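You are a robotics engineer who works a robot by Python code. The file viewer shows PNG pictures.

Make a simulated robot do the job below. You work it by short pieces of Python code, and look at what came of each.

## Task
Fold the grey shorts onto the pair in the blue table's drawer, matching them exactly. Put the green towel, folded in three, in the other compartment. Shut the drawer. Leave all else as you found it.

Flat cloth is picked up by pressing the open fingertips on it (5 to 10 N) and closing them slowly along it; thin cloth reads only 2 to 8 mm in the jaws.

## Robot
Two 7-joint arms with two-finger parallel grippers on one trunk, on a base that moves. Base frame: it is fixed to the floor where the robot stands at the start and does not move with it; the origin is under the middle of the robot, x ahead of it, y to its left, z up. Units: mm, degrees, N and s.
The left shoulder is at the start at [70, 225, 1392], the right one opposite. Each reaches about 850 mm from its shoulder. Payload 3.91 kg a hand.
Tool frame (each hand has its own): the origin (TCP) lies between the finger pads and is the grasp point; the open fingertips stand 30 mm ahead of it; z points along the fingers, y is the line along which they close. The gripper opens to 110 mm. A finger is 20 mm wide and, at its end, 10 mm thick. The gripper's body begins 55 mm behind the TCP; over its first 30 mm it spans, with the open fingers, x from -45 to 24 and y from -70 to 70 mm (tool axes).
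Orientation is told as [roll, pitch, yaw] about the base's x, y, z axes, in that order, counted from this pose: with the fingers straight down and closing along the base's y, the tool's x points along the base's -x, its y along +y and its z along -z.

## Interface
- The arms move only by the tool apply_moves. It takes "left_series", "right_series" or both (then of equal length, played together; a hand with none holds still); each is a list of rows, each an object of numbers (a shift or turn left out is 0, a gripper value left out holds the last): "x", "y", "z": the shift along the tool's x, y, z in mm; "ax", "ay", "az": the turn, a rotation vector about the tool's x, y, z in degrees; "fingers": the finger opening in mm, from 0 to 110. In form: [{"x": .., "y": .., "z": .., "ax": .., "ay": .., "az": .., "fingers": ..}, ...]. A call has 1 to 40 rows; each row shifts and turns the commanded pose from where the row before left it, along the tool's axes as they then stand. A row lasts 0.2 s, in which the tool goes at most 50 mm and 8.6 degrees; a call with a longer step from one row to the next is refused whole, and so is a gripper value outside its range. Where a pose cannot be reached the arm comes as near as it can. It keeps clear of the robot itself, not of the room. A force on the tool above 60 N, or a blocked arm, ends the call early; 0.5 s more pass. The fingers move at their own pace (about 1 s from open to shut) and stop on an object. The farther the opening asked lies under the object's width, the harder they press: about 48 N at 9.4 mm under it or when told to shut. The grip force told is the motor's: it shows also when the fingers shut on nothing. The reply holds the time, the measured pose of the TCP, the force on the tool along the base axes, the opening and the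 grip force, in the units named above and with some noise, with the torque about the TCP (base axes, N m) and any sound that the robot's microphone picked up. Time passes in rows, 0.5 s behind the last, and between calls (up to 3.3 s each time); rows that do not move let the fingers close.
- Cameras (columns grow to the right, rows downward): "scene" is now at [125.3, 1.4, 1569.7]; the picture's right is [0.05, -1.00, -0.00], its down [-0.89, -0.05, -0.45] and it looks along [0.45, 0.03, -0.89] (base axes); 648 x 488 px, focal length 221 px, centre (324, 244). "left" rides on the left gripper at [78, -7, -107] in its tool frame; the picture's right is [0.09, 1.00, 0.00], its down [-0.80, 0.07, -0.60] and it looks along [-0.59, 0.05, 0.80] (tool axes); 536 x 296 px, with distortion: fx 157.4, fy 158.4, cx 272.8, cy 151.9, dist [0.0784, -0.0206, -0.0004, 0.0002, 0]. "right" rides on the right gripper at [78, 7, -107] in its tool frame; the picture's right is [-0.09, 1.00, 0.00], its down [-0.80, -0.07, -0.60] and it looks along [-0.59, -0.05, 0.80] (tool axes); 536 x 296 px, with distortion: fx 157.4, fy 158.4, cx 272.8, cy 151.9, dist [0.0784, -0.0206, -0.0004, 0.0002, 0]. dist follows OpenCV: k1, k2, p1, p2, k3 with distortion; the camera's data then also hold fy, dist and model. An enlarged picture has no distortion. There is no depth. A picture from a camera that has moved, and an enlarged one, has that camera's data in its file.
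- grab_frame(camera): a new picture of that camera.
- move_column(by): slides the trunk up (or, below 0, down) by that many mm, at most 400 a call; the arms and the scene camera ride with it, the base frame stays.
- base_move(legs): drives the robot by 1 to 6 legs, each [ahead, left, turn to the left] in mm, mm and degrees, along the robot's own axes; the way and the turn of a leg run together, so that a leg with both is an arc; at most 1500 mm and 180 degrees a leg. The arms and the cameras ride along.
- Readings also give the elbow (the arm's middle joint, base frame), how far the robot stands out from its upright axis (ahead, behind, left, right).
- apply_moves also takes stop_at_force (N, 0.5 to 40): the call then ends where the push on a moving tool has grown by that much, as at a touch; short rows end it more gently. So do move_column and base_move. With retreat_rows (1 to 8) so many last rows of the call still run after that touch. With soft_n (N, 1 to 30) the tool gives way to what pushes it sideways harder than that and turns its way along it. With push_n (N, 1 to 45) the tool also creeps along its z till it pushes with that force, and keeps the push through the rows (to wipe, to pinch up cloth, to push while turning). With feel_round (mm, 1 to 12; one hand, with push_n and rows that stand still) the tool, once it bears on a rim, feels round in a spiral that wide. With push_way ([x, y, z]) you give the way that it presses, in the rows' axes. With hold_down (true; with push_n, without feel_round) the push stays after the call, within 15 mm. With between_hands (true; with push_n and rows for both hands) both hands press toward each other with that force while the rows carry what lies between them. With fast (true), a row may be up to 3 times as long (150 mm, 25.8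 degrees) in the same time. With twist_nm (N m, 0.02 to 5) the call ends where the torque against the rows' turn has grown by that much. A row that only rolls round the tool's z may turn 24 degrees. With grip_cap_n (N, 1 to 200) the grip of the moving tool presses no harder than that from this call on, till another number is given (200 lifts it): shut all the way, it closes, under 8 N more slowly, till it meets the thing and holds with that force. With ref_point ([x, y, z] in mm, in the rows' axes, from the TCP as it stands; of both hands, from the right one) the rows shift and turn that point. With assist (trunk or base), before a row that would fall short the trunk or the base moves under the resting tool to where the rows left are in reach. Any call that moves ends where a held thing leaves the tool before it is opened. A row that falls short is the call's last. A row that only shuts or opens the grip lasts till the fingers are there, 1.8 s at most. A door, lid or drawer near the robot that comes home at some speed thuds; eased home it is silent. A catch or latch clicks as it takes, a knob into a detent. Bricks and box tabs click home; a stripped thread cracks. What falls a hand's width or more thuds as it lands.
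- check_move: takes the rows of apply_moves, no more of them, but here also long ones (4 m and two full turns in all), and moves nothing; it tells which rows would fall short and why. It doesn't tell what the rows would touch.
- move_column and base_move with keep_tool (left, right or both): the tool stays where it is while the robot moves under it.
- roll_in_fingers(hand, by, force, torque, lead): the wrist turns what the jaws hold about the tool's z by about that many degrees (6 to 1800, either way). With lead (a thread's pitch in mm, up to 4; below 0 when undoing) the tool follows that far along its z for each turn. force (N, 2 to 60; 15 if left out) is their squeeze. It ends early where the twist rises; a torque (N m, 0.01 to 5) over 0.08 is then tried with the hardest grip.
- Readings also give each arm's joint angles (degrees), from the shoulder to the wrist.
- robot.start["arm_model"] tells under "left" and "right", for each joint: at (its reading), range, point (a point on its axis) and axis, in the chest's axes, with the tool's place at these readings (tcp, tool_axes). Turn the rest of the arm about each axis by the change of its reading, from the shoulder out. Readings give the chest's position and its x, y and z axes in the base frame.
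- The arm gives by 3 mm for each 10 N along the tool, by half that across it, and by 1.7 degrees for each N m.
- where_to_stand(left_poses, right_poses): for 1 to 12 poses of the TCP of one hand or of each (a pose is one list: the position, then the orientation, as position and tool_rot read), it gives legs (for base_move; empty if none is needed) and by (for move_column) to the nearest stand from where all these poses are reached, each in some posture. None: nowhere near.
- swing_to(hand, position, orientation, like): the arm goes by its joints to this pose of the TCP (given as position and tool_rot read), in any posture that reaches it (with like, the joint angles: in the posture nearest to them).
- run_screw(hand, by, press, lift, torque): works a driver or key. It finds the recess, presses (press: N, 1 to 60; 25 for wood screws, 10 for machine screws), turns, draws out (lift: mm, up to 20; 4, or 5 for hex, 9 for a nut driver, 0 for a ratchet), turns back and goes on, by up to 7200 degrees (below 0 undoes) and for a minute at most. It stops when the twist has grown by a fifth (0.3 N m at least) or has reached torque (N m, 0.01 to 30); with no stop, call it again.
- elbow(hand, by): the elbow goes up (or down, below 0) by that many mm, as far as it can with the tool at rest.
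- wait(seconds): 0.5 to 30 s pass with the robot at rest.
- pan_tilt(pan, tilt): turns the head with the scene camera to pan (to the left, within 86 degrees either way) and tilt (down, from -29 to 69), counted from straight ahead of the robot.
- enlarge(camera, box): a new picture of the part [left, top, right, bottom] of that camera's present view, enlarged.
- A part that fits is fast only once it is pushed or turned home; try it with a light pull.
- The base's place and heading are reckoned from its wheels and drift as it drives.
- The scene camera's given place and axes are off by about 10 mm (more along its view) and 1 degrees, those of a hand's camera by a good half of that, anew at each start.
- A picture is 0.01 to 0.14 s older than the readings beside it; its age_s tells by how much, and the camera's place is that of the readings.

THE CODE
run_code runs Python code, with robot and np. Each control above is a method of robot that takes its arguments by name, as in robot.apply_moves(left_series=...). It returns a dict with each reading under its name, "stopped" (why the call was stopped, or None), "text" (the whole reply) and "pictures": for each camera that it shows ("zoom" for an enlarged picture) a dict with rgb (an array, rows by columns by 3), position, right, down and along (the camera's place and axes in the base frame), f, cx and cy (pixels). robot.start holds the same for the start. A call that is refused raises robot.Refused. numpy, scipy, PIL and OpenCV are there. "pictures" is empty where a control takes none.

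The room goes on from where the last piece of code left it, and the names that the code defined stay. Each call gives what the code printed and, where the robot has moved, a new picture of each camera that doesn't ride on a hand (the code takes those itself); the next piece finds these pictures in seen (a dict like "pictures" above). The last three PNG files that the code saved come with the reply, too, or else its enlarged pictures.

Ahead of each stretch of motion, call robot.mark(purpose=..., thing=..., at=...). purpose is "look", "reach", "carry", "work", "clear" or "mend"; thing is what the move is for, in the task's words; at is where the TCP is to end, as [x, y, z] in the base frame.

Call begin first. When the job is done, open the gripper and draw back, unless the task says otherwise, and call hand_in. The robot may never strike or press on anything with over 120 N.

Request:
begin()

```text
The code runs in /workdir/runs/start0.
time_s: 0.0
left_position: [479.8, 115.9, 936.4]
left_tool_rot: [0.1, 0.1, 0.0]
left_contact_force: [0.0, 0.0, 0.0]
left_ft_torque: [0.0, 0.0, 0.0]
left_width: 110.0
left_finger_force: 0.0
left_joint angles: [7.6, -1.9, -15.1, 90.1, 1.4, -97.8, 13.9]
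left_elbow: [129.0, 210.0, 1098.0]
right_position: [411.9, -335.4, 996.7]
right_tool_rot: [0.1, 0.1, -0.1]
right_contact_force: [0.0, 0.0, 0.0]
right_ft_torque: [0.0, 0.0, 0.0]
right_width: 110.0
right_finger_force: 0.1
right_joint angles: [66.6, 68.7, -86.6, 104.4, -73.9, -12.6, 123.6]
right_elbow: [187.0, -497.0, 1343.0]
trunk travel left (down, up): [-887.0, 53.0]
robot x, y, heading: [1.6, -1.9, 0.0]
stands out: [520.0, 260.0, 280.0, 570.0]
chest position: [4.8, -2.0, 1392.3]
chest axes: [[1.0, 0.0, -0.0034], [0.0, 1.0, 0.0014], [0.0034, -0.0014, 1.0]]
head pan, tilt: [3.1, 63.0]
at 0 s; pictures: scene
```

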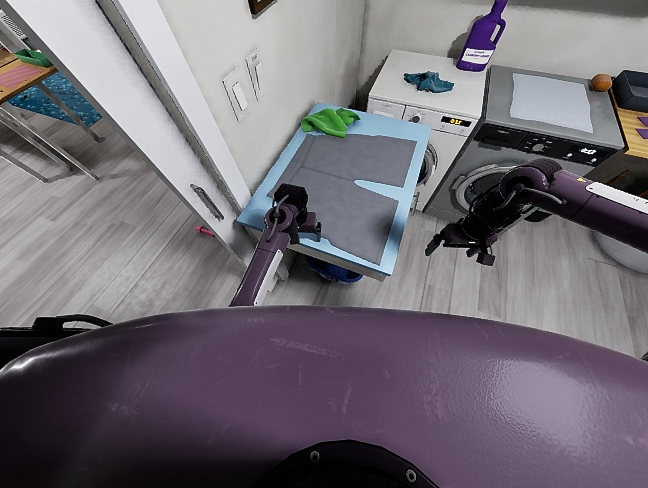

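```python
import json
print({k:(v if k!='pictures' else None) for k,v in robot.start.items() if k not in('text',)})
p=robot.start['pictures']['scene']
print({k:v for k,v in p.items() if k!='rgb'})
r=robot.enlarge(camera='scene',box=[220,80,460,300])
print({k:v for k,v in r['pictures']['zoom'].items() if k!='rgb'}, r['pictures']['zoom']['rgb'].shape)
from PIL import Image
Image.fromarray(r['pictures']['zoom']['rgb']).save('z.png')
for c in ['left','right']:
    r=robot.grab_frame(camera=c)
    Image.fromarray(r['pictures'][c]['rgb']).resize((1072,592),Image.LANCZOS).save(c+'.png')
    print({k:v for k,v in r['pictures'][c].items() if k!='rgb'})
```

```text
{'stopped': None, 'time_s': 0.0, 'left_position': [479.8, 115.9, 936.4], 'left_tool_rot': [0.1, 0.1, 0.0], 'left_contact_force': [0.0, 0.0, 0.0], 'left_ft_torque': [0.0, 0.0, 0.0], 'left_width': 110.0, 'left_finger_force': 0.0, 'left_joint angles': [7.6, -1.9, -15.1, 90.1, 1.4, -97.8, 13.9], 'left_elbow': [129.0, 210.0, 1098.0], 'right_position': [411.9, -335.4, 996.7], 'right_tool_rot': [0.1, 0.1, -0.1], 'right_contact_force': [0.0, 0.0, 0.0], 'right_ft_torque': [0.0, 0.0, 0.0], 'right_width': 110.0, 'right_finger_force': 0.1, 'right_joint angles': [66.6, 68.7, -86.6, 104.4, -73.9, -12.6, 123.6], 'right_elbow': [187.0, -497.0, 1343.0], 'trunk travel left (down, up)': [-887.0, 53.0], 'robot x, y, heading': [1.6, -1.9, 0.0], 'stands out': [520.0, 260.0, 280.0, 570.0], 'chest position': [4.8, -2.0, 1392.3], 'chest axes': [[1.0, 0.0, -0.0034], [0.0, 1.0, 0.0014], [0.0034, -0.0014, 1.0]], 'head pan, tilt': [3.1, 63.0], 'pictures': None, 'arm_model': {'left': {'at': [7.62, -1.86, -15.12, 90.12, 1.38, -97.82, 13.86], 'range': [[-66.0, 170.0], [-23.0, 147.0], [-147.0, 147.0], [2.0, 144.0], [-84.0, 84.0], [-115.0, 115.0], [-172.0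, 172.0]], 'point': [[65.2, 157.0, 0.2], [65.2, 227.0, 0.1], [77.5, 224.0, -89.0], [125.1, 211.7, -294.2], [400.1, 136.8, -273.4], [472.1, 119.0, -262.8], [472.5, 118.9, -317.8]], 'axis': [[0.0, -1.0, 0.0014], [0.9907, 0.0002, 0.136], [-0.1359, 0.0338, 0.9901], [-0.2626, -0.9649, -0.0031], [-0.1379, 0.0344, 0.9898], [-0.2395, -0.9709, 0.0003], [-0.0059, 0.0018, 1.0]], 'slides': [False, False, False, False, False, False, False], 'tcp': [473.3, 118.6, -452.8], 'tool_axes': [[-1.0, -0.0001, -0.0059], [-0.0001, 1.0, -0.0018], [0.0059, -0.0018, -1.0]]}, 'right': {'at': [66.61, 68.72, -86.58, 104.36, -73.88, -12.64, 123.64], 'range': [[-66.0, 170.0], [-23.0, 147.0], [-147.0, 147.0], [2.0, 144.0], [-84.0, 84.0], [-115.0, 115.0], [-172.0, 172.0]], 'point': [[65.2, -153.0, 0.6], [65.2, -223.0, 0.7], [95.3, -306.9, -12.0], [182.9, -495.3, -48.0], [412.7, -345.8, -128.4], [404.0, -332.3, -201.7], [404.3, -332.3, -256.7]], 'axis': [[0.0, -1.0, 0.0014], [-0.3939, -0.0013, -0.9191], [0.3336, -0.932, -0.1416], [0.3421, -0.0203, 0.9394], [0.541, -0.8132, -0.2146], [0.833, 0.5532, 0.0041], [0.0058, -0.0013, -1.0]], 'slides': [False, False, False, False, False, False, False], 'tcp': [405.1, -332.5, -391.7], 'tool_axes': [[-1.0, 0.0009, -0.0058], [0.0009, 1.0, -0.0013], [0.0058, -0.0013, -1.0]]}}}
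{'position': array([1.2530e+02, 1.4000e+00, 1.5697e+03]), 'right': array([ 0.0533, -0.9986, -0.0016]), 'down': array([-0.8912, -0.0468, -0.4512]), 'along': array([ 0.4505,  0.0255, -0.8924]), 'f': 221.1, 'cx': 324.0, 'cy': 244.0, 'age_s': 0.039}
{'position': array([1.2530e+02, 1.4000e+00, 1.5697e+03]), 'right': array([ 0.0533, -0.9986, -0.0016]), 'down': array([-0.8912, -0.0468, -0.4512]), 'along': array([ 0.4505,  0.0255, -0.8924]), 'f': 490.4, 'cx': 288.5, 'cy': 363.8, 'age_s': 0.039} (488, 648, 3)
{'position': array([ 401.4,  108.6, 1042.8]), 'right': array([-0.0882,  0.9961,  0.0023]), 'down': array([0.8017, 0.0696, 0.5936]), 'along': array([ 0.5912,  0.0541, -0.8047]), 'f': 157.4, 'cx': 272.8, 'cy': 151.9, 'fy': 158.4, 'dist': array([ 0.0784, -0.0206, -0.0004,  0.0002,  0.    ]), 'model': 'radial', 'age_s': 0.029}
{'position': array([ 335. , -328.2, 1103.8]), 'right': array([0.0887, 0.996 , 0.0028]), 'down': array([ 0.8018, -0.0732,  0.5931]), 'along': array([ 0.591 , -0.0504, -0.8051]), 'f': 157.4, 'cx': 272.8, 'cy': 151.9, 'fy': 158.4, 'dist': array([ 0.0784, -0.0206, -0.0004,  0.0002,  0.    ]), 'model': 'radial', 'age_s': 0.042}
at 0 s; pictures: z.png, left.png, right.png
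```

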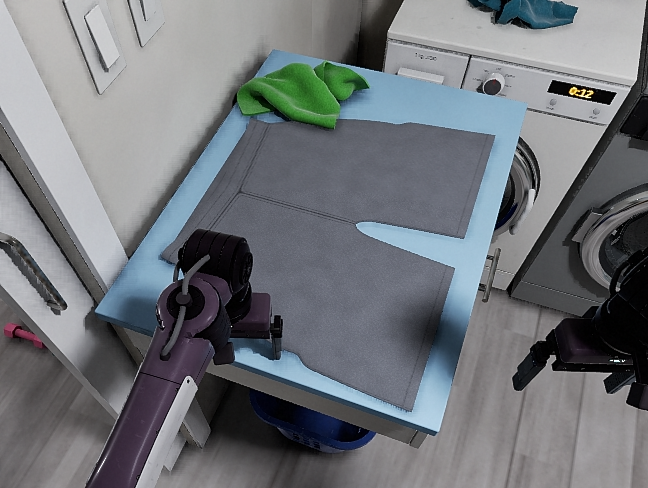

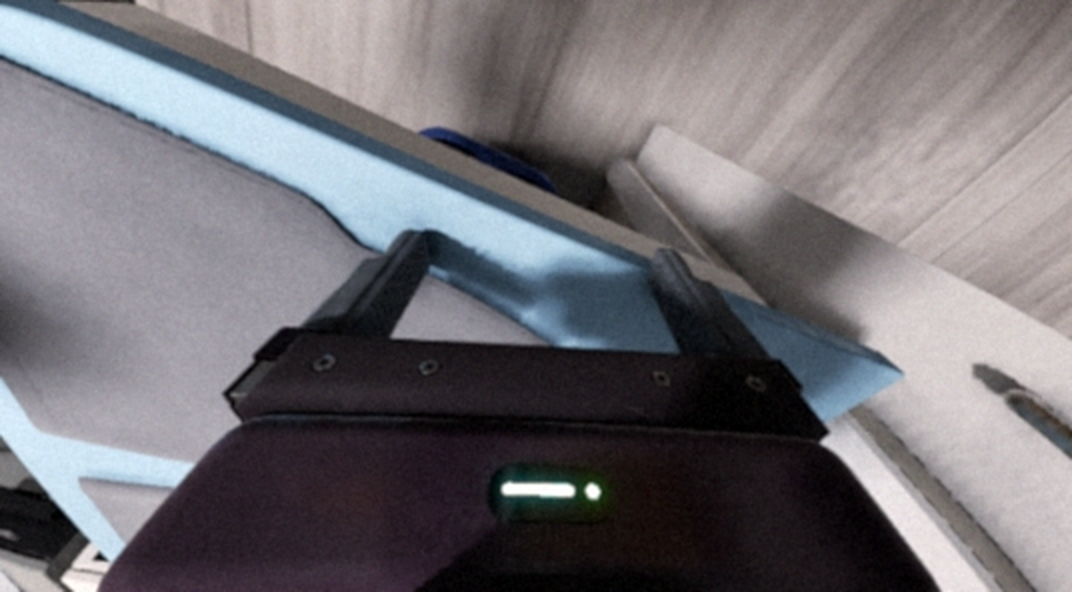

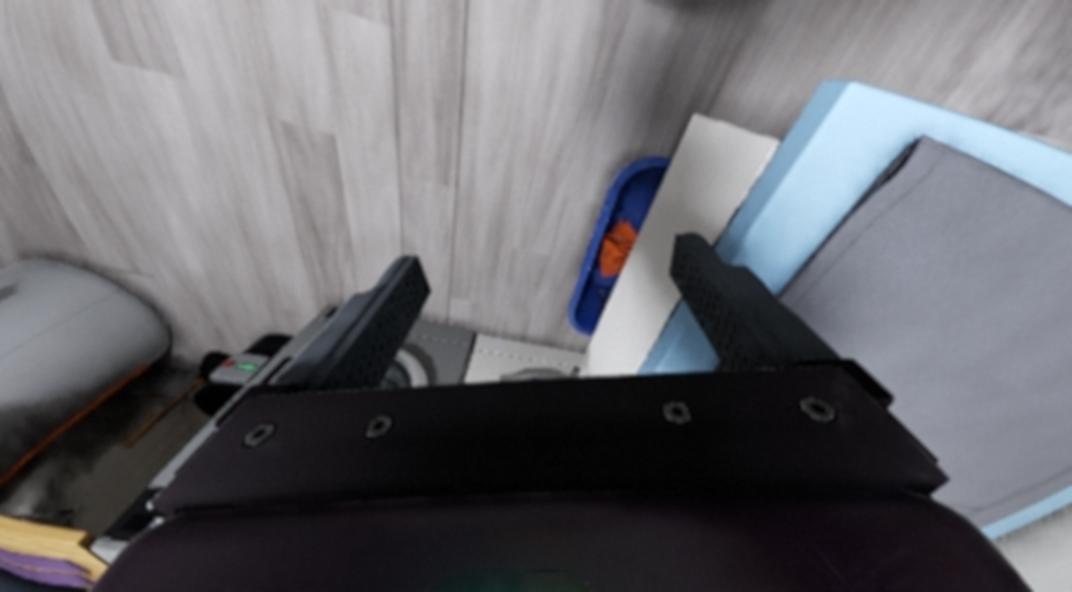

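```python
import cv2
from scipy.spatial.transform import Rotation as Rot
np.set_printoptions(precision=1,suppress=True,linewidth=160)
def ray(p,u,v):
    if 'dist' in p and p.get('dist') is not None:
        K=np.array([[p['f'],0,p['cx']],[0,p['fy'],p['cy']],[0,0,1.]])
        x,y=cv2.undistortPoints(np.array([[[u,v]]],float),K,np.array(p['dist'],float))[0,0]
    else:
        x,y=(u-p['cx'])/p['f'],(v-p['cy'])/p['f']
    d=np.array(p['along'])+x*np.array(p['right'])+y*np.array(p['down'])
    return np.array(p['position'],float),d/np.linalg.norm(d)
def onz(p,u,v,z):
    o,d=ray(p,u,v); return o+d*(z-o[2])/d[2]
def tri(*obs):
    A=np.zeros((3,3));b=np.zeros(3);R=[]
    for p,u,v in obs:
        o,d=ray(p,u,v);M=np.eye(3)-np.outer(d,d);A+=M;b+=M@o;R.append((o,M))
    x=np.linalg.solve(A,b)
    return x,[round(float(np.linalg.norm(M@(x-o))),1) for o,M in R]
def proj(p,X):
    X=np.atleast_2d(np.array(X,float))-p['position']
    x=X@p['right']/(X@p['along']);y=X@p['down']/(X@p['along'])
    if p.get('dist') is not None:
        k1,k2,p1,p2,k3=p['dist'];r2=x*x+y*y;s=1+k1*r2+k2*r2*r2+k3*r2**3
        x,y=x*s+2*p1*x*y+p2*(r2+2*x*x),y*s+p1*(r2+2*y*y)+2*p2*x*y
        return np.c_[x*p['f']+p['cx'],y*p['fy']+p['cy']]
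    return np.c_[x*p['f']+p['cx'],y*p['f']+p['cy']]
def zoom(cam,box,name=None,s=1):
    p=robot.enlarge(camera=cam,box=list(box))['pictures']['zoom']
    if name: save(p,name,s)
    return p
def grab(cam,name=None,s=2):
    p=robot.grab_frame(camera=cam)['pictures'][cam]
    if name: save(p,name,s)
    return p
def save(p,name,s=1):
    im=Image.fromarray(p['rgb'] if isinstance(p,dict) else p)
    if s!=1: im=im.resize((int(im.width*s),int(im.height*s)),Image.LANCZOS)
    im.save(name if name.endswith('.png') else name+'.png')
z0=zoom('scene',[220,80,460,300]);l0=grab('left');r0=grab('right')
print(tri((z0,95,314),(l0,903/2,373/2)))
print(tri((z0,438,433),(r0,853/2,82/2)))
print(tri((z0,413,410),(r0,922/2,136/2)))
for zz in (800,850):
  print([onz(z0,u,v,zz) for u,v in [(95,314),(438,433),(527,102),(273,50)]])
a=zoom('scene',[280,90,400,180],'a',1.5)
b=zoom('scene',[400,0,648,300],'b',1.5)
c=zoom('scene',[360,130,480,290],'c',1.5)
```

```text
(array([532.7, 333.5, 907.5]), [0.3, 0.3])
(array([ 356.4, -191.3,  923.9]), [0.8, 0.8])
(array([ 382.3, -156.8,  933.3]), [1.5, 1.5])
[array([598.4, 387.4, 800. ]), array([ 399.7, -228.4,  800. ]), array([1248.9, -512.1,  800. ]), array([1424.7,  112.3,  800. ])]
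[array([567.7, 362.4, 850. ]), array([ 381.9, -213.4,  850. ]), array([1175.9, -478.7,  850. ]), array([1340.3,  105.1,  850. ])]
at 0 s; pictures: a.png, b.png, c.png
```

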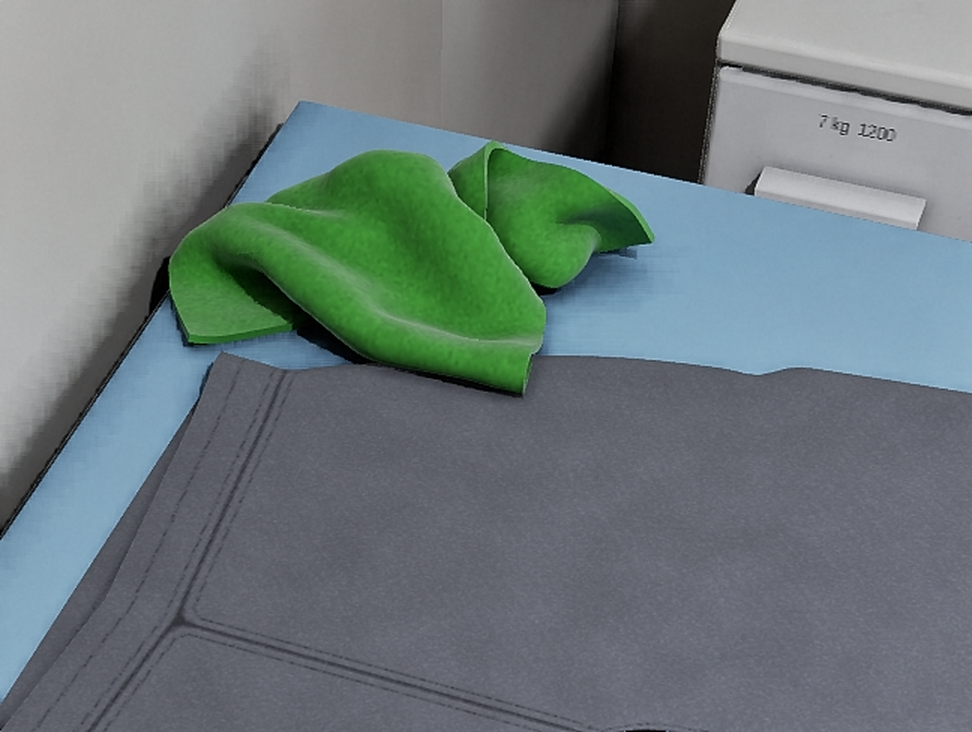

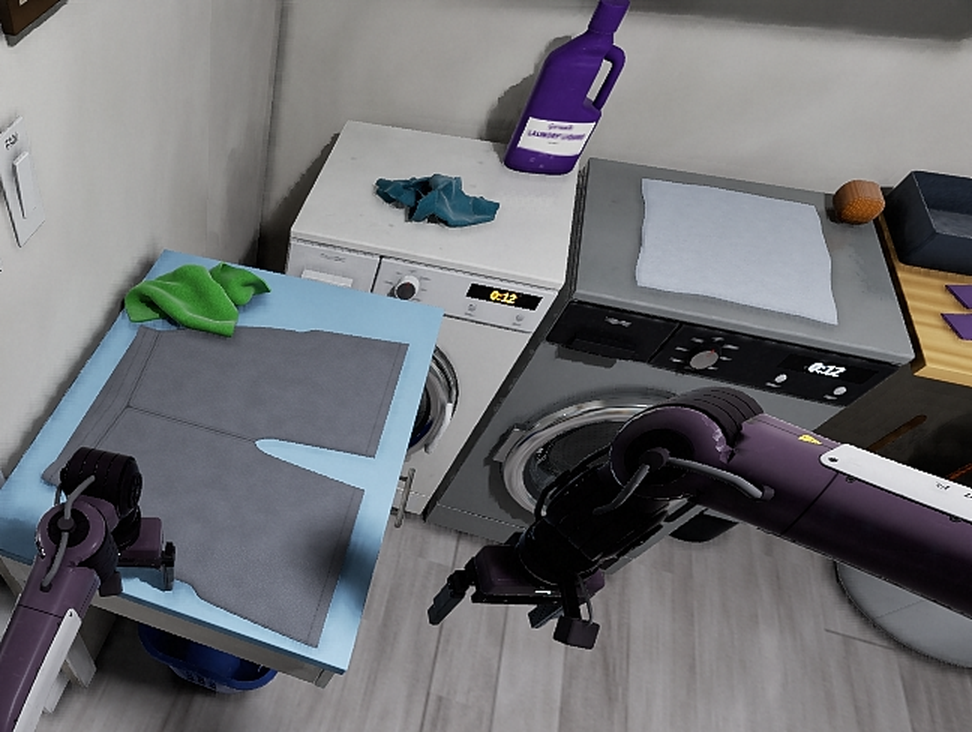

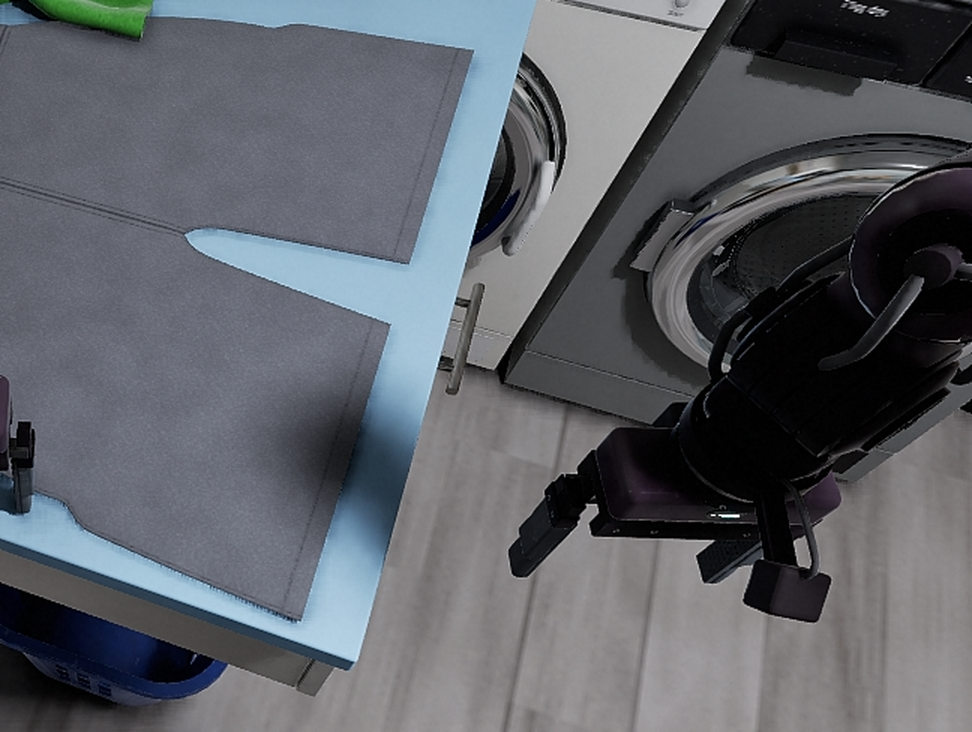

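```python
s0=robot.start['pictures']['scene']
for nm,X in [('Lr',[479.8,115.9-60,906.4]),('Ll',[479.8,115.9+60,906.4]),('Rl',[411.9,-335.4+60,966.7]),('Rr',[411.9,-335.4-60,966.7])]:
    print(nm,proj(z0,X),proj(c,X)*1.5,proj(l0,X)*2,proj(r0,X)*2)
robot.mark(purpose='look',thing='floor in front of the blue table',at=[411.9,-335.4,996.7])
r=robot.pan_tilt(pan=-65,tilt=50)
print(r['text'])
```

```text
Lr [[266.1 351.3]] [[  0.5 495.8]] [[421.4 258.2]] [[1123.4  260.6]]
Ll [[188.4 347.7]] [[-159.6  488.4]] [[664.8 276.8]] [[1139.4  259.1]]
Rl [[505.9 385.8]] [[495.2 566.9]] [[240663.5  40283.2]] [[668.5 254.5]]
Rr [[596.3 390.1]] [[681.7 575.8]] [[2026228.6  291329.7]] [[424.6 274.1]]
time_s: 1.8
left_position: [479.8, 115.9, 936.8]
left_tool_rot: [0.1, 0.1, 0.0]
left_contact_force: [-0.1, 0.3, -0.2]
left_ft_torque: [-0.07, 0.0, -0.01]
left_width: 110.0
left_finger_force: 0.1
left_joint angles: [7.7, -1.8, -15.2, 90.1, 1.4, -97.9, 13.9]
left_elbow: [129.0, 210.0, 1098.0]
right_position: [412.1, -335.4, 996.7]
right_tool_rot: [0.2, 0.1, 0.0]
right_contact_force: [-0.1, 0.0, -0.2]
right_ft_torque: [-0.01, 0.0, 0.0]
right_width: 110.0
right_finger_force: 0.2
right_joint angles: [66.6, 68.7, -86.6, 104.3, -73.9, -12.5, 123.6]
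right_elbow: [188.0, -497.0, 1343.0]
trunk travel left (down, up): [-887.0, 53.0]
robot x, y, heading: [1.6, -1.9, 0.0]
stands out: [520.0, 260.0, 280.0, 570.0]
chest position: [4.8, -2.1, 1392.3]
chest axes: [[1.0, 0.0, -0.0034], [0.0, 1.0, 0.0015], [0.0034, -0.0015, 1.0]]
head pan, tilt: [-65.0, 49.9]
at 2 s; pictures: scene
```

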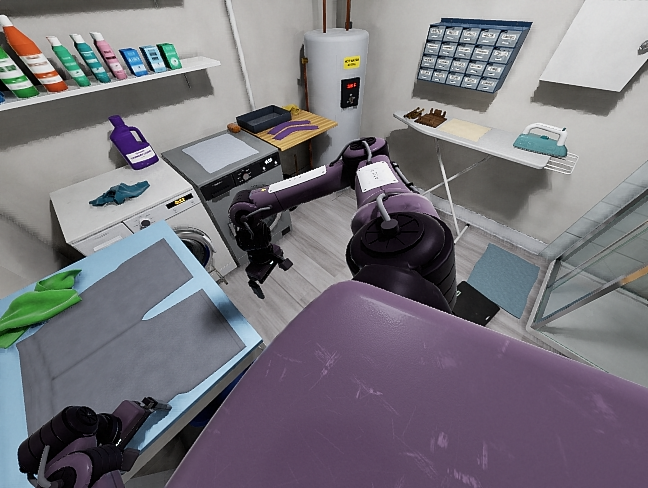

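```python
s1=seen['scene']
print({k:v for k,v in s1.items() if k!='rgb'})
for nm,(u,v) in dict(mat1=(490,243),mat2=(466,280),mat3=(520,318),scale=(463,282),scale2=(500,306),iron=(455,242),dryerR=(291,228),dryerL=(238,268),shower=(526,330),heater=(335,163)).items():
    print(nm,onz(s1,u,v,0))
for nm,(u,v) in dict(dryL=(424,213),dryR=(560,250)).items(): print(nm,onz(s0,u,v,0))
for nm,(u,v) in dict(ib1=(393,115),ib2=(545,170),ib3=(572,175)).items(): print(nm,onz(s1,u,v,900))
a1=zoom('scene',[220,220,320,310],'a',1.5)
b1=zoom('scene',[100,360,220,450],'b',1.5)
c1=zoom('scene',[0,200,300,488],'c',1.5)
```

```text
{'position': array([  92.1,  -81. , 1587.6]), 'right': array([-0.9, -0.4,  0. ]), 'down': array([-0.3,  0.7, -0.6]), 'along': array([ 0.3, -0.6, -0.8]), 'f': 221.1, 'cx': 324.0, 'cy': 244.0, 'age_s': 0.027}
mat1 [ -759.8 -1960.7     0. ]
mat2 [ -574.5 -1432.3     0. ]
mat3 [ -949.4 -1255.1    -0. ]
scale [ -553.1 -1401.5     0. ]
scale2 [ -820.1 -1297.1     0. ]
iron [ -459.9 -1833.5     0. ]
dryerR [ 1035.5 -1333.6    -0. ]
dryerL [1204. -729.   -0.]
shower [ -979.9 -1173.9     0. ]
heater [ 1118.6 -2639.1     0. ]
dryL [1259.4 -792.3    0. ]
dryR [  962.2 -1802.6     0. ]
ib1 [  402.6 -2043.1   900. ]
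ib2 [ -566.6 -1627.7   900. ]
ib3 [ -693.8 -1632.6   900. ]
at 2 s; pictures: a.png, b.png, c.png
```

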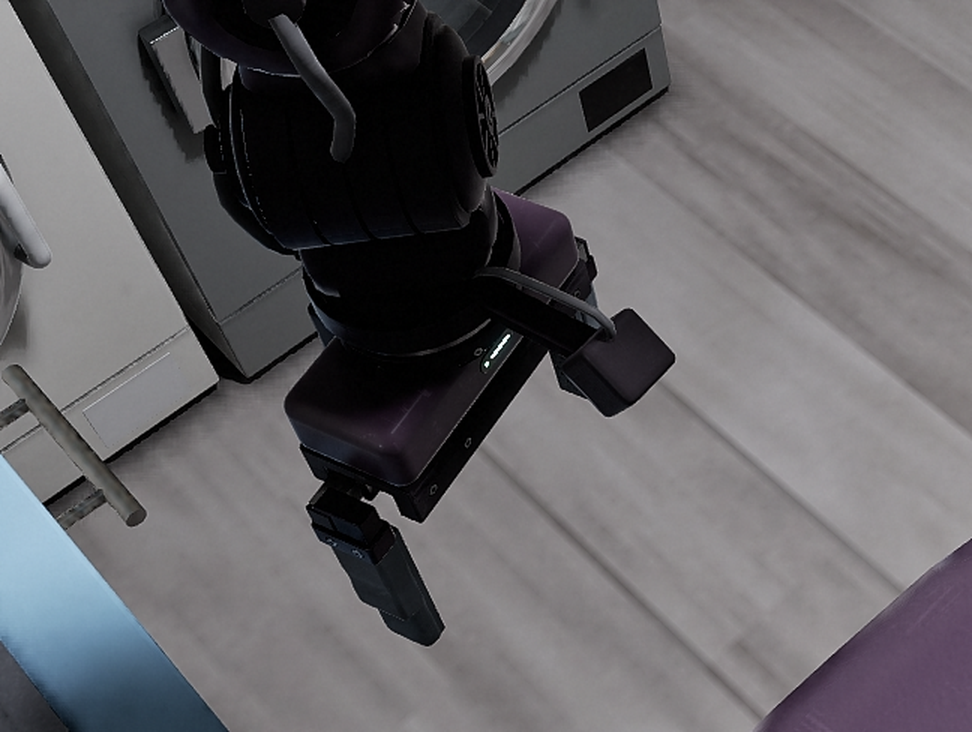

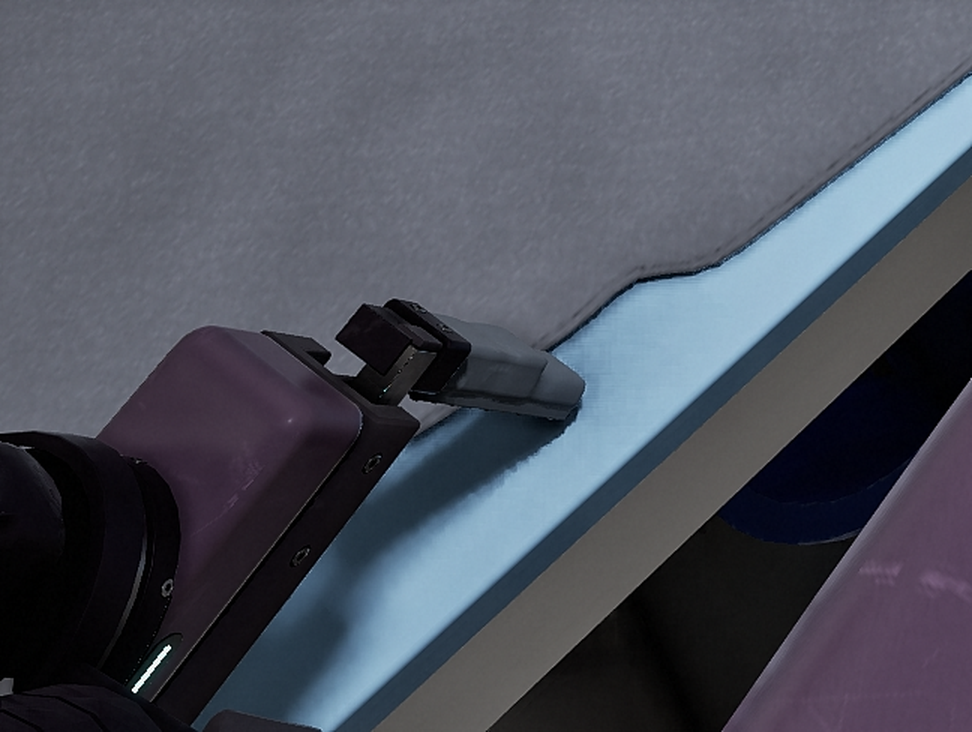

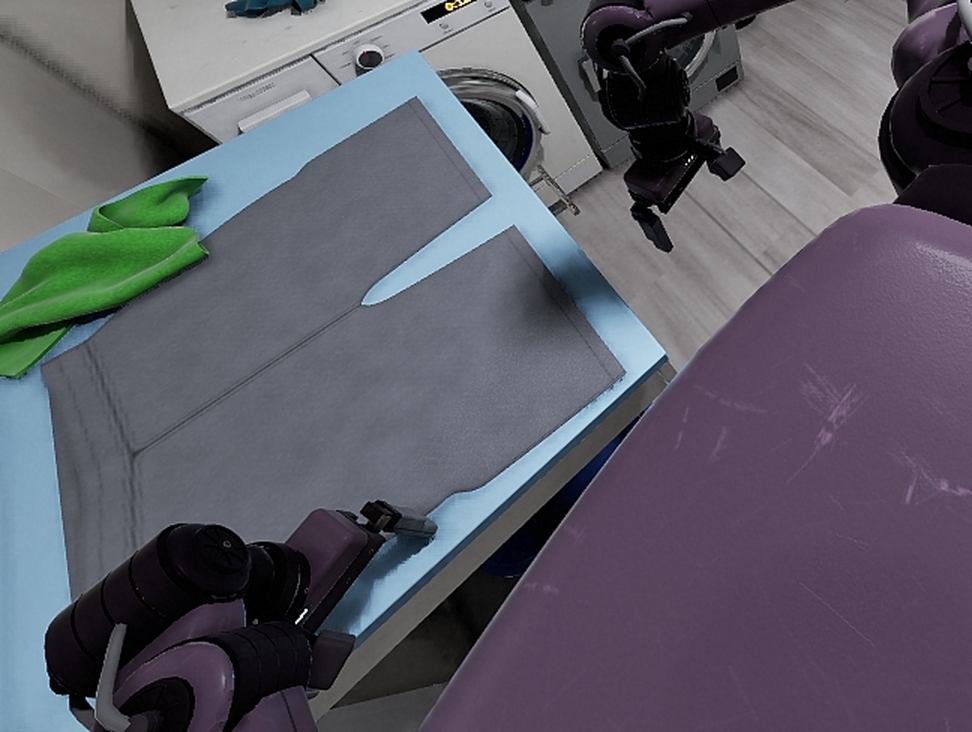

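```python
from scipy.optimize import least_squares
np.set_printoptions(precision=2,suppress=True,linewidth=160)
def corr(p,e):
    # e: rotation (deg) and shift (mm) in the camera's own axes
    R=np.c_[p['right'],p['down'],p['along']]
    U,_,Vt=np.linalg.svd(R);R=U@Vt
    R2=R@Rot.from_rotvec(np.radians(e[:3])).as_matrix()
    q=dict(p);q['right'],q['down'],q['along']=R2.T;q['position']=np.array(p['position'])+R@np.array(e[3:6])
    return q
known=[(c,'s',(521/1.5,570/1.5),[411.9,-275.4,966.7]),(c,'s',(708/1.5,578/1.5),[411.9,-395.4,966.7]),(c,'s',(20/1.5,510/1.5),[479.8,55.9,906.4]),
 (a1,'s',(433/1.5,637/1.5),[412.1,-275.4,966.7]),(b1,'s',(580/1.5,398/1.5),[479.8,55.9,906.8])]
# table corners: FL(front-left) FR BL BR
def corners(t):
    x,y,yaw,W,D,H=t;f=np.array([np.cos(np.radians(yaw)),np.sin(np.radians(yaw)),0]);l=np.array([-f[1],f[0],0]);o=np.array([x,y,H])
    return dict(FL=o+l*W/2,FR=o-l*W/2,BL=o+l*W/2+f*D,BR=o-l*W/2+f*D)
tobs=[(z0,'s',(95,313),'BL'),(c,'s',(353/1.5,661/1.5),'FL'),(z0,'s',(527,102),'FR'),(a,'s',(300/1.5,100/1.5),'BR'),
 (c1,'s',(666/1.5,355/1.5),'FL'),(c1,'s',(415/1.5,50/1.5),'FR'),(l0,'l',(903/2,373/2),'BL'),(r0,'r',(853/2,82/2),'FL')]
def res(x):
    E=dict(s=x[:6],l=x[6:12],r=x[12:18]);C=corners(x[18:24]);o=[]
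    for p,k,uv,X in known: o+=list((proj(corr(p,E[k]),X)[0]-uv)/p['f']/0.003)
    for p,k,uv,n in tobs: o+=list((proj(corr(p,E[k]),C[n])[0]-uv)/p['f']/(0.002 if k=='s' else 0.006))
    o+=list(x[:6]/[1,1,1,8,8,12])+list(x[6:12]/[.6,.6,.6,5,5,6])+list(x[12:18]/[.6,.6,.6,5,5,6])
    return np.array(o)
sol=least_squares(res,np.r_[np.zeros(18),750,-320,72,780,560,900])
print(sol.x[:18].reshape(3,6),sol.x[18:],sol.fun[:26])
ES=sol.x[:6];TB=sol.x[18:];print(corners(TB))
print('handle',tri((corr(c,ES),452/1.5,391/1.5),(corr(a1,ES),135/1.5,517/1.5)),tri((corr(c,ES),479/1.5,287/1.5),(corr(a1,ES),13/1.5,373/1.5)))
```

```text
[[  0.3   -1.12   0.95  -3.48  -4.03 -10.42]
 [ -0.42   0.25   0.39   1.33   6.76  -4.24]
 [ -0.32  -0.34   0.07  -3.17   3.96   7.77]] [ 737.86 -307.12   71.15  779.99  578.56  900.03] [-0.88  0.18 -0.62 -0.49  1.76 -0.87 -0.4   0.24 -0.77 -0.77  0.22  0.01  0.61  0.28 -0.01  0.06  0.08 -0.49  0.07  0.67 -0.14  0.62  0.06  0.34 -0.11  0.14]
{'FL': array([ 368.79, -181.1 ,  900.03]), 'FR': array([1106.93, -433.15,  900.03]), 'BL': array([555.75, 366.42, 900.03]), 'BR': array([1293.89,  114.37,  900.03])}
handle (array([ 664.45, -317.17,  810.4 ]), [1.8, 1.8]) (array([ 791.1 , -361.69,  803.75]), [1.5, 1.5])
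at 2 s; pictures: none, as the robot has not moved
```

```python
R0=np.diag([-1.,1,-1])
def rpy2R(rpy): return Rot.from_euler('xyz',rpy,degrees=True).as_matrix()@R0
def R2rpy(R): return Rot.from_matrix(R@R0).as_euler('xyz',degrees=True)
ST=dict(r)
def upd(r,show=True):
    global ST
    for k,v in r.items():
        if k not in('pictures',): ST[k]=v
    if show:
        print('t',r.get('time_s'),'stopped:',r.get('stopped'),'| base',ST['robot x, y, heading'],'chest z',ST['chest position'][2],'out',ST['stands out'])
        for h in('left','right'):
            print('  ',h,'T',W2T(ST[h+'_position']).round(1),'rpy',ST[h+'_tool_rot'],'F',ST[h+'_contact_force'],'w',ST[h+'_width'],'g',ST[h+'_finger_force'],'q',ST[h+'_joint angles'])
        std=('time_s','left_','right_','trunk travel','robot x','stands out','chest ','head pan')
        for ln in r.get('text','').split('\n'):
            if ln.strip() and not ln.startswith(std): print('   >>',ln)
    return r
# table frame: x into the table from its front edge, y to the left, z as the base
def TR(): return Rot.from_euler('z',TB[2],degrees=True).as_matrix()
def T2W(p): return np.array(p,float)@TR().T+np.array([TB[0],TB[1],0])
def W2T(p): return (np.array(p,float)-np.array([TB[0],TB[1],0]))@TR()
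def pose(h): return np.array(ST[h+'_position'],float),rpy2R(ST[h+'_tool_rot'])
def poseT(h):
    p,R=pose(h);return W2T(p),TR().T@R
def baseT():
    x,y,hd=ST['robot x, y, heading'];p=W2T([x,y,0]);return np.array([p[0],p[1],hd-TB[2]])
AM=robot.start['arm_model']
def fk(h,q,allp=False):
    m=AM[h];Rr=np.eye(3);t=np.zeros(3);P=[]
    for i in range(7):
        ax=np.array(m['axis'][i]);ax=ax/np.linalg.norm(ax);pt=np.array(m['point'][i])
        P.append(Rr@pt+t)
        Ri=Rot.from_rotvec(ax*np.radians(q[i]-m['at'][i])).as_matrix()
        t=t+Rr@(pt-Ri@pt);Rr=Rr@Ri
    p=Rr@np.array(m['tcp'])+t;R=Rr@np.array(m['tool_axes']).T
    return (p,R,np.array(P)) if allp else (p,R)
def ik(h,p,R,q0=None,w=0.02):
    m=AM[h];lo,hi=np.array(m['range']).T
    if q0 is None:q0=ST[h+'_joint angles']
    q0=np.clip(np.array(q0,float),lo+3.1,hi-3.1)
    def f(q):
        a,b=fk(h,q);return np.r_[a-p,Rot.from_matrix(b@R.T).as_rotvec()*300,w*(q-q0)]
    s=least_squares(f,q0,bounds=(lo+3,hi-3),max_nfev=60)
    return s.x,np.linalg.norm(s.fun[:3]),np.degrees(np.linalg.norm(s.fun[3:6])/300)
for h in('left','right'):
    print(fk(h,[0,0,0,0,0,0,0],True))
zc=corr(z0,ES)
for nm,(u,v) in dict(waistL=(160,258),waistC=(222,184),waistR=(249,118),crotch=(356,224),hemLo=(413,410),hemLi=(455,268),hemRi=(464,238),hemRo=(495,135),tw1=(240,114),tw2=(335,128),tw3=(370,87),tw4=(327,61)).items():
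    print(nm,W2T(onz(zc,u,v,903)))
print('handle',W2T([664.45,-317.17,810]),W2T([791,-361.7,804]),'base',baseT())
```

```text
(array([  68.24,  225.81, -849.96]), array([[-1., -0.,  0.],
       [-0.,  1., -0.],
       [-0., -0., -1.]]), array([[  65.2 ,  157.  ,    0.2 ],
       [  65.2 ,  227.  ,    0.1 ],
       [  65.58,  226.92,  -89.89],
       [  86.24,  226.63, -299.89],
       [  67.3 ,  226.25, -585.03],
       [  67.51,  226.11, -659.96],
       [  67.77,  226.05, -714.96]]))
(array([  68.18, -224.12, -849.28]), array([[-1., -0.,  0.],
       [-0.,  1., -0.],
       [-0., -0., -1.]]), array([[  65.2 , -153.  ,    0.6 ],
       [  65.2 , -223.  ,    0.7 ],
       [  65.58, -223.08,  -89.34],
       [  86.3 , -223.35, -299.18],
       [  67.25, -223.79, -584.24],
       [  67.46, -223.81, -659.28],
       [  67.71, -223.91, -714.28]]))
waistL [530.08 251.02 903.  ]
waistC [503.65  49.67 903.  ]
waistR [ 531.69 -143.71  903.  ]
crotch [231.57  57.55 903.  ]
hemLo [ 41.9  371.35 903.  ]
hemLi [ 43.04  93.59 903.  ]
hemRi [ 43.13  23.05 903.  ]
hemRo [  43.28 -261.92  903.  ]
tw1 [ 554.81 -149.05  903.  ]
tw2 [ 352.03 -174.41  903.  ]
tw3 [ 324.04 -325.03  903.  ]
tw4 [ 443.01 -381.92  903.  ]
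handle [-33.23  66.23 810.  ] [-34.48 -67.92 804.  ] base [ 50.93 795.39 -71.15]
at 2 s; pictures: none, as the robot has not moved
```

```python
from scipy.spatial.transform import Slerp
def seg(p0,R0_,p1,R1,n,ease=True):
    out=[];rv=Rot.from_matrix(R0_.T@R1).as_rotvec()
    for i in range(1,n+1):
        s=i/n
        if ease and n>2: s=0.5*s+0.5*(0.5-0.5*np.cos(np.pi*s))
        out.append((p0+(p1-p0)*s,R0_@Rot.from_rotvec(rv*s).as_matrix()))
    return out
def nrows(p0,Ra,p1,Rb,v=36,w=6.3):
    return max(1,int(np.ceil(max(np.linalg.norm(p1-p0)/v,np.degrees(Rot.from_matrix(Ra.T@Rb).magnitude())/w))))
def torows(p,R,poses,fing=None):
    rows=[]
    for i,(q,Q) in enumerate(poses):
        d=R.T@(q-p);a=np.degrees(Rot.from_matrix(R.T@Q).as_rotvec())
        row=dict(x=d[0],y=d[1],z=d[2],ax=a[0],ay=a[1],az=a[2]);row={k:round(float(v),3) for k,v in row.items()}
        if fing is not None and fing[i] is not None: row['fingers']=float(fing[i])
        rows.append(row);p,R=q,Q
    return rows
def asR(o): return o if np.ndim(o)==2 else rpy2R(o)
def plan(L=None,Rt=None,v=36,w=6.3,ease=True):
    """waypoints in the table frame: (pos|None, rpy|R|None, fingers|None[, rows])"""
    W={'left':L,'right':Rt};W={h:x for h,x in W.items() if x}
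    cur={h:poseT(h) for h in W};start=dict(cur);P={h:[] for h in W};F={h:[] for h in W}
    K=max(len(x) for x in W.values())
    for k in range(K):
        tg={};n=1;nf=None
        for h in W:
            wp=W[h][k] if k<len(W[h]) and W[h][k] is not None else (None,None,None)
            p=cur[h][0] if wp[0] is None else np.array(wp[0],float);R=cur[h][1] if wp[1] is None else asR(wp[1])
            tg[h]=(p,R,wp[2] if len(wp)>2 else None);n=max(n,nrows(*cur[h],p,R,v,w))
            if len(wp)>3: nf=wp[3]
        if nf: n=nf
        for h in W:
            P[h]+=seg(*cur[h],*tg[h][:2],n,ease);F[h]+=[tg[h][2]]+[None]*(n-1);cur[h]=tg[h][:2]
    return {h+'_series':torows(*start[h],P[h],F[h]) for h in W}
def go(L=None,Rt=None,v=36,w=6.3,ease=True,**kw):
    return upd(robot.apply_moves(**plan(L,Rt,v,w,ease),**kw))
def chk(L=None,Rt=None,v=36,w=6.3):
    s=plan(L,Rt,v,w);r=robot.check_move(**s);print(len(list(s.values())[0]),'rows:',r.get('text'))
def mark(purpose,thing,pT): robot.mark(purpose=purpose,thing=thing,at=[round(float(x),1) for x in T2W(pT)])
def arc_leg(xT,yT,hT):
    b=baseT();th=np.radians(hT-b[2]);c_,s_=np.cos(np.radians(b[2])),np.sin(np.radians(b[2]))
    d=np.array([[c_,s_],[-s_,c_]])@(np.array([xT,yT])-b[:2])
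    if abs(th)<1e-4: return [float(d[0]),float(d[1]),0.]
    V=np.array([[np.sin(th),-(1-np.cos(th))],[1-np.cos(th),np.sin(th)]])/th
    u=np.linalg.solve(V,d);return [float(u[0]),float(u[1]),float(np.degrees(th))]
# handle grasp orientations (table frame)
def Rhandle(tilt,side):
    z=np.array([np.cos(np.radians(tilt)),0,-np.sin(np.radians(tilt))]);x=np.array([0,side,0.]);return np.c_[x,np.cross(z,x),z]
for h,sy in(('left',1),('right',-1)):
  for side in(1,-1):
    for px in (640,480,330):
        q,e,ea=ik(h,np.array([px,0,807-1300.]),Rhandle(20,side));print(h,side,px,q.round(0),round(e,1),round(ea,1))
leg=arc_leg(-690,0,0);print(leg)
pl=W2T([400,220,1060]);print(pl)
chk(L=[(W2T([470,125,980]),None,None),(pl,None,None)])
```

```text
left 1 640 [ 39.  -1. -93.  37.  38. -33. -20.] 0.0 0.0
left 1 480 [ 16.   9. -82.  68.  63. -28. -55.] 0.0 0.0
left 1 330 [ -8.  10. -77.  81.  73. -10. -71.] 0.0 0.0
left -1 640 [ 18. -20. -15.  42.  24.   8.  87.] 0.0 0.0
left -1 480 [-17. -20. -20.  77.  21.   9.  74.] 0.0 0.0
left -1 330 [-44. -20. -22.  91.  14.  21.  68.] 0.0 0.0
right 1 640 [ 39.  -1. -93.  38.  38. -34. 161.] 0.0 0.0
right 1 480 [ 10.   8. -73.  70.  60. -21. 119.] 0.0 0.0
right 1 330 [-15.   8. -67.  84.  66.  -3. 104.] 0.0 0.0
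right -1 640 [  64.   -8. -144.   45.   -5.  -54.   58.] 0.0 0.0
right -1 480 [  68.   -6. -144.   77.  -26.  -81.   79.] 0.6 0.2
right -1 330 [  47.   -0. -127.   83.  -67. -110.  105.] 0.0 0.0
[-149.34703708520092, -1150.4848529987157, 71.14680424604902]
[ 389.67  490.07 1060.  ]
6 rows: left hand would fall short: row 3, 4, 5, 6 (row 3: the arm would meet the robot's body; short by 21.0 mm and 0.0 degrees; another posture of the arm reaches the last pose; with assist the robot looks for a place from which the rows are in reach)
at 2 s; pictures: scene
```

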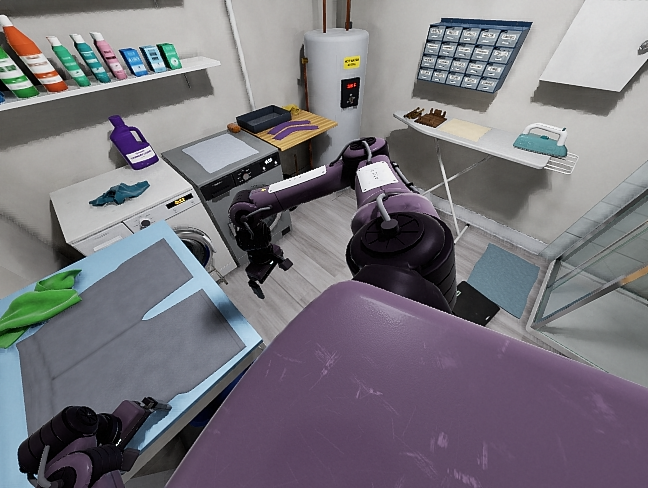

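```python
Lw=[(W2T([500,170,1010]),TR().T@rpy2R([0,-20,0]),None)]
chk(L=Lw)
s=plan(L=Lw,v=25)
r=robot.check_move(**s)
if 'short' not in r['text']:
    mark('clear','left hand off the blue table before driving',Lw[0][0])
    upd(robot.apply_moves(**s))
    mark('reach','drawer handle',[-250,-300,997])
    upd(robot.base_move(legs=[arc_leg(-690,0,0)]))
    upd(robot.pan_tilt(pan=0,tilt=55))
```

```text
4 rows: every row is in reach
t 3.7 stopped: None | base [1.6, -1.9, 0.0] chest z 1392.3 out [520.0, 260.0, 300.0, 570.0]
   left T [ 375.7  381.8 1010.8] rpy [0.1, -19.8, 0.0] F [-0.7, -0.6, -1.0] w 110.0 g 0.1 q [0.0, 3.8, -10.3, 109.6, 0.3, -89.3, 10.7]
   right T [-132.1  299.3  996.8] rpy [0.1, 0.1, 0.0] F [-0.6, -0.5, 0.4] w 110.0 g 0.1 q [66.6, 68.7, -86.6, 104.2, -73.9, -12.5, 123.5]
   >> left joints allow a turn about the tool's z of: [250.0, -220.0]
t 10.8 stopped: None | base [503.3, -940.9, 72.9] chest z 1392.3 out [520.0, 260.0, 290.0, 570.0]
   left T [-183.2  202.6 1010.8] rpy [0.1, -19.8, 73.0] F [-0.2, 0.3, -0.5] w 110.0 g 0.1 q [0.0, 3.8, -10.4, 109.6, 0.3, -89.3, 10.8]
   right T [-253.1 -307.   996.6] rpy [0.2, 0.1, 72.9] F [0.2, 1.0, -1.6] w 110.0 g 0.0 q [66.6, 68.7, -86.6, 104.2, -73.9, -12.5, 123.5]
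   >> cut short: leg 1
t 12.6 stopped: None | base [503.4, -941.0, 72.9] chest z 1392.3 out [520.0, 260.0, 300.0, 570.0]
   left T [-183.2  203.  1010.7] rpy [0.1, -19.8, 73.0] F [-0.3, 0.3, -0.6] w 110.0 g 0.1 q [0.0, 3.8, -10.3, 109.6, 0.3, -89.3, 10.8]
   right T [-253.  -306.8  996.7] rpy [0.1, 0.1, 72.9] F [0.2, 1.0, -1.6] w 110.0 g 0.0 q [66.6, 68.7, -86.6, 104.2, -73.9, -12.5, 123.5]
at 13 s; pictures: scene
```

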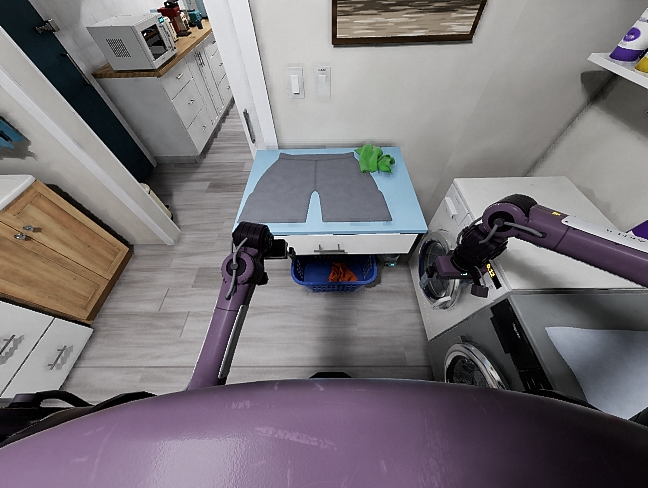

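```python
s2=seen['scene']
a2=zoom('scene',[222,135,442,300],'a',2)
b2=zoom('scene',[335,135,415,195],'b',1.5)
c2=zoom('scene',[280,215,400,305],'c',1.5)
```

```text
at 13 s; pictures: a.png, b.png, c.png
```

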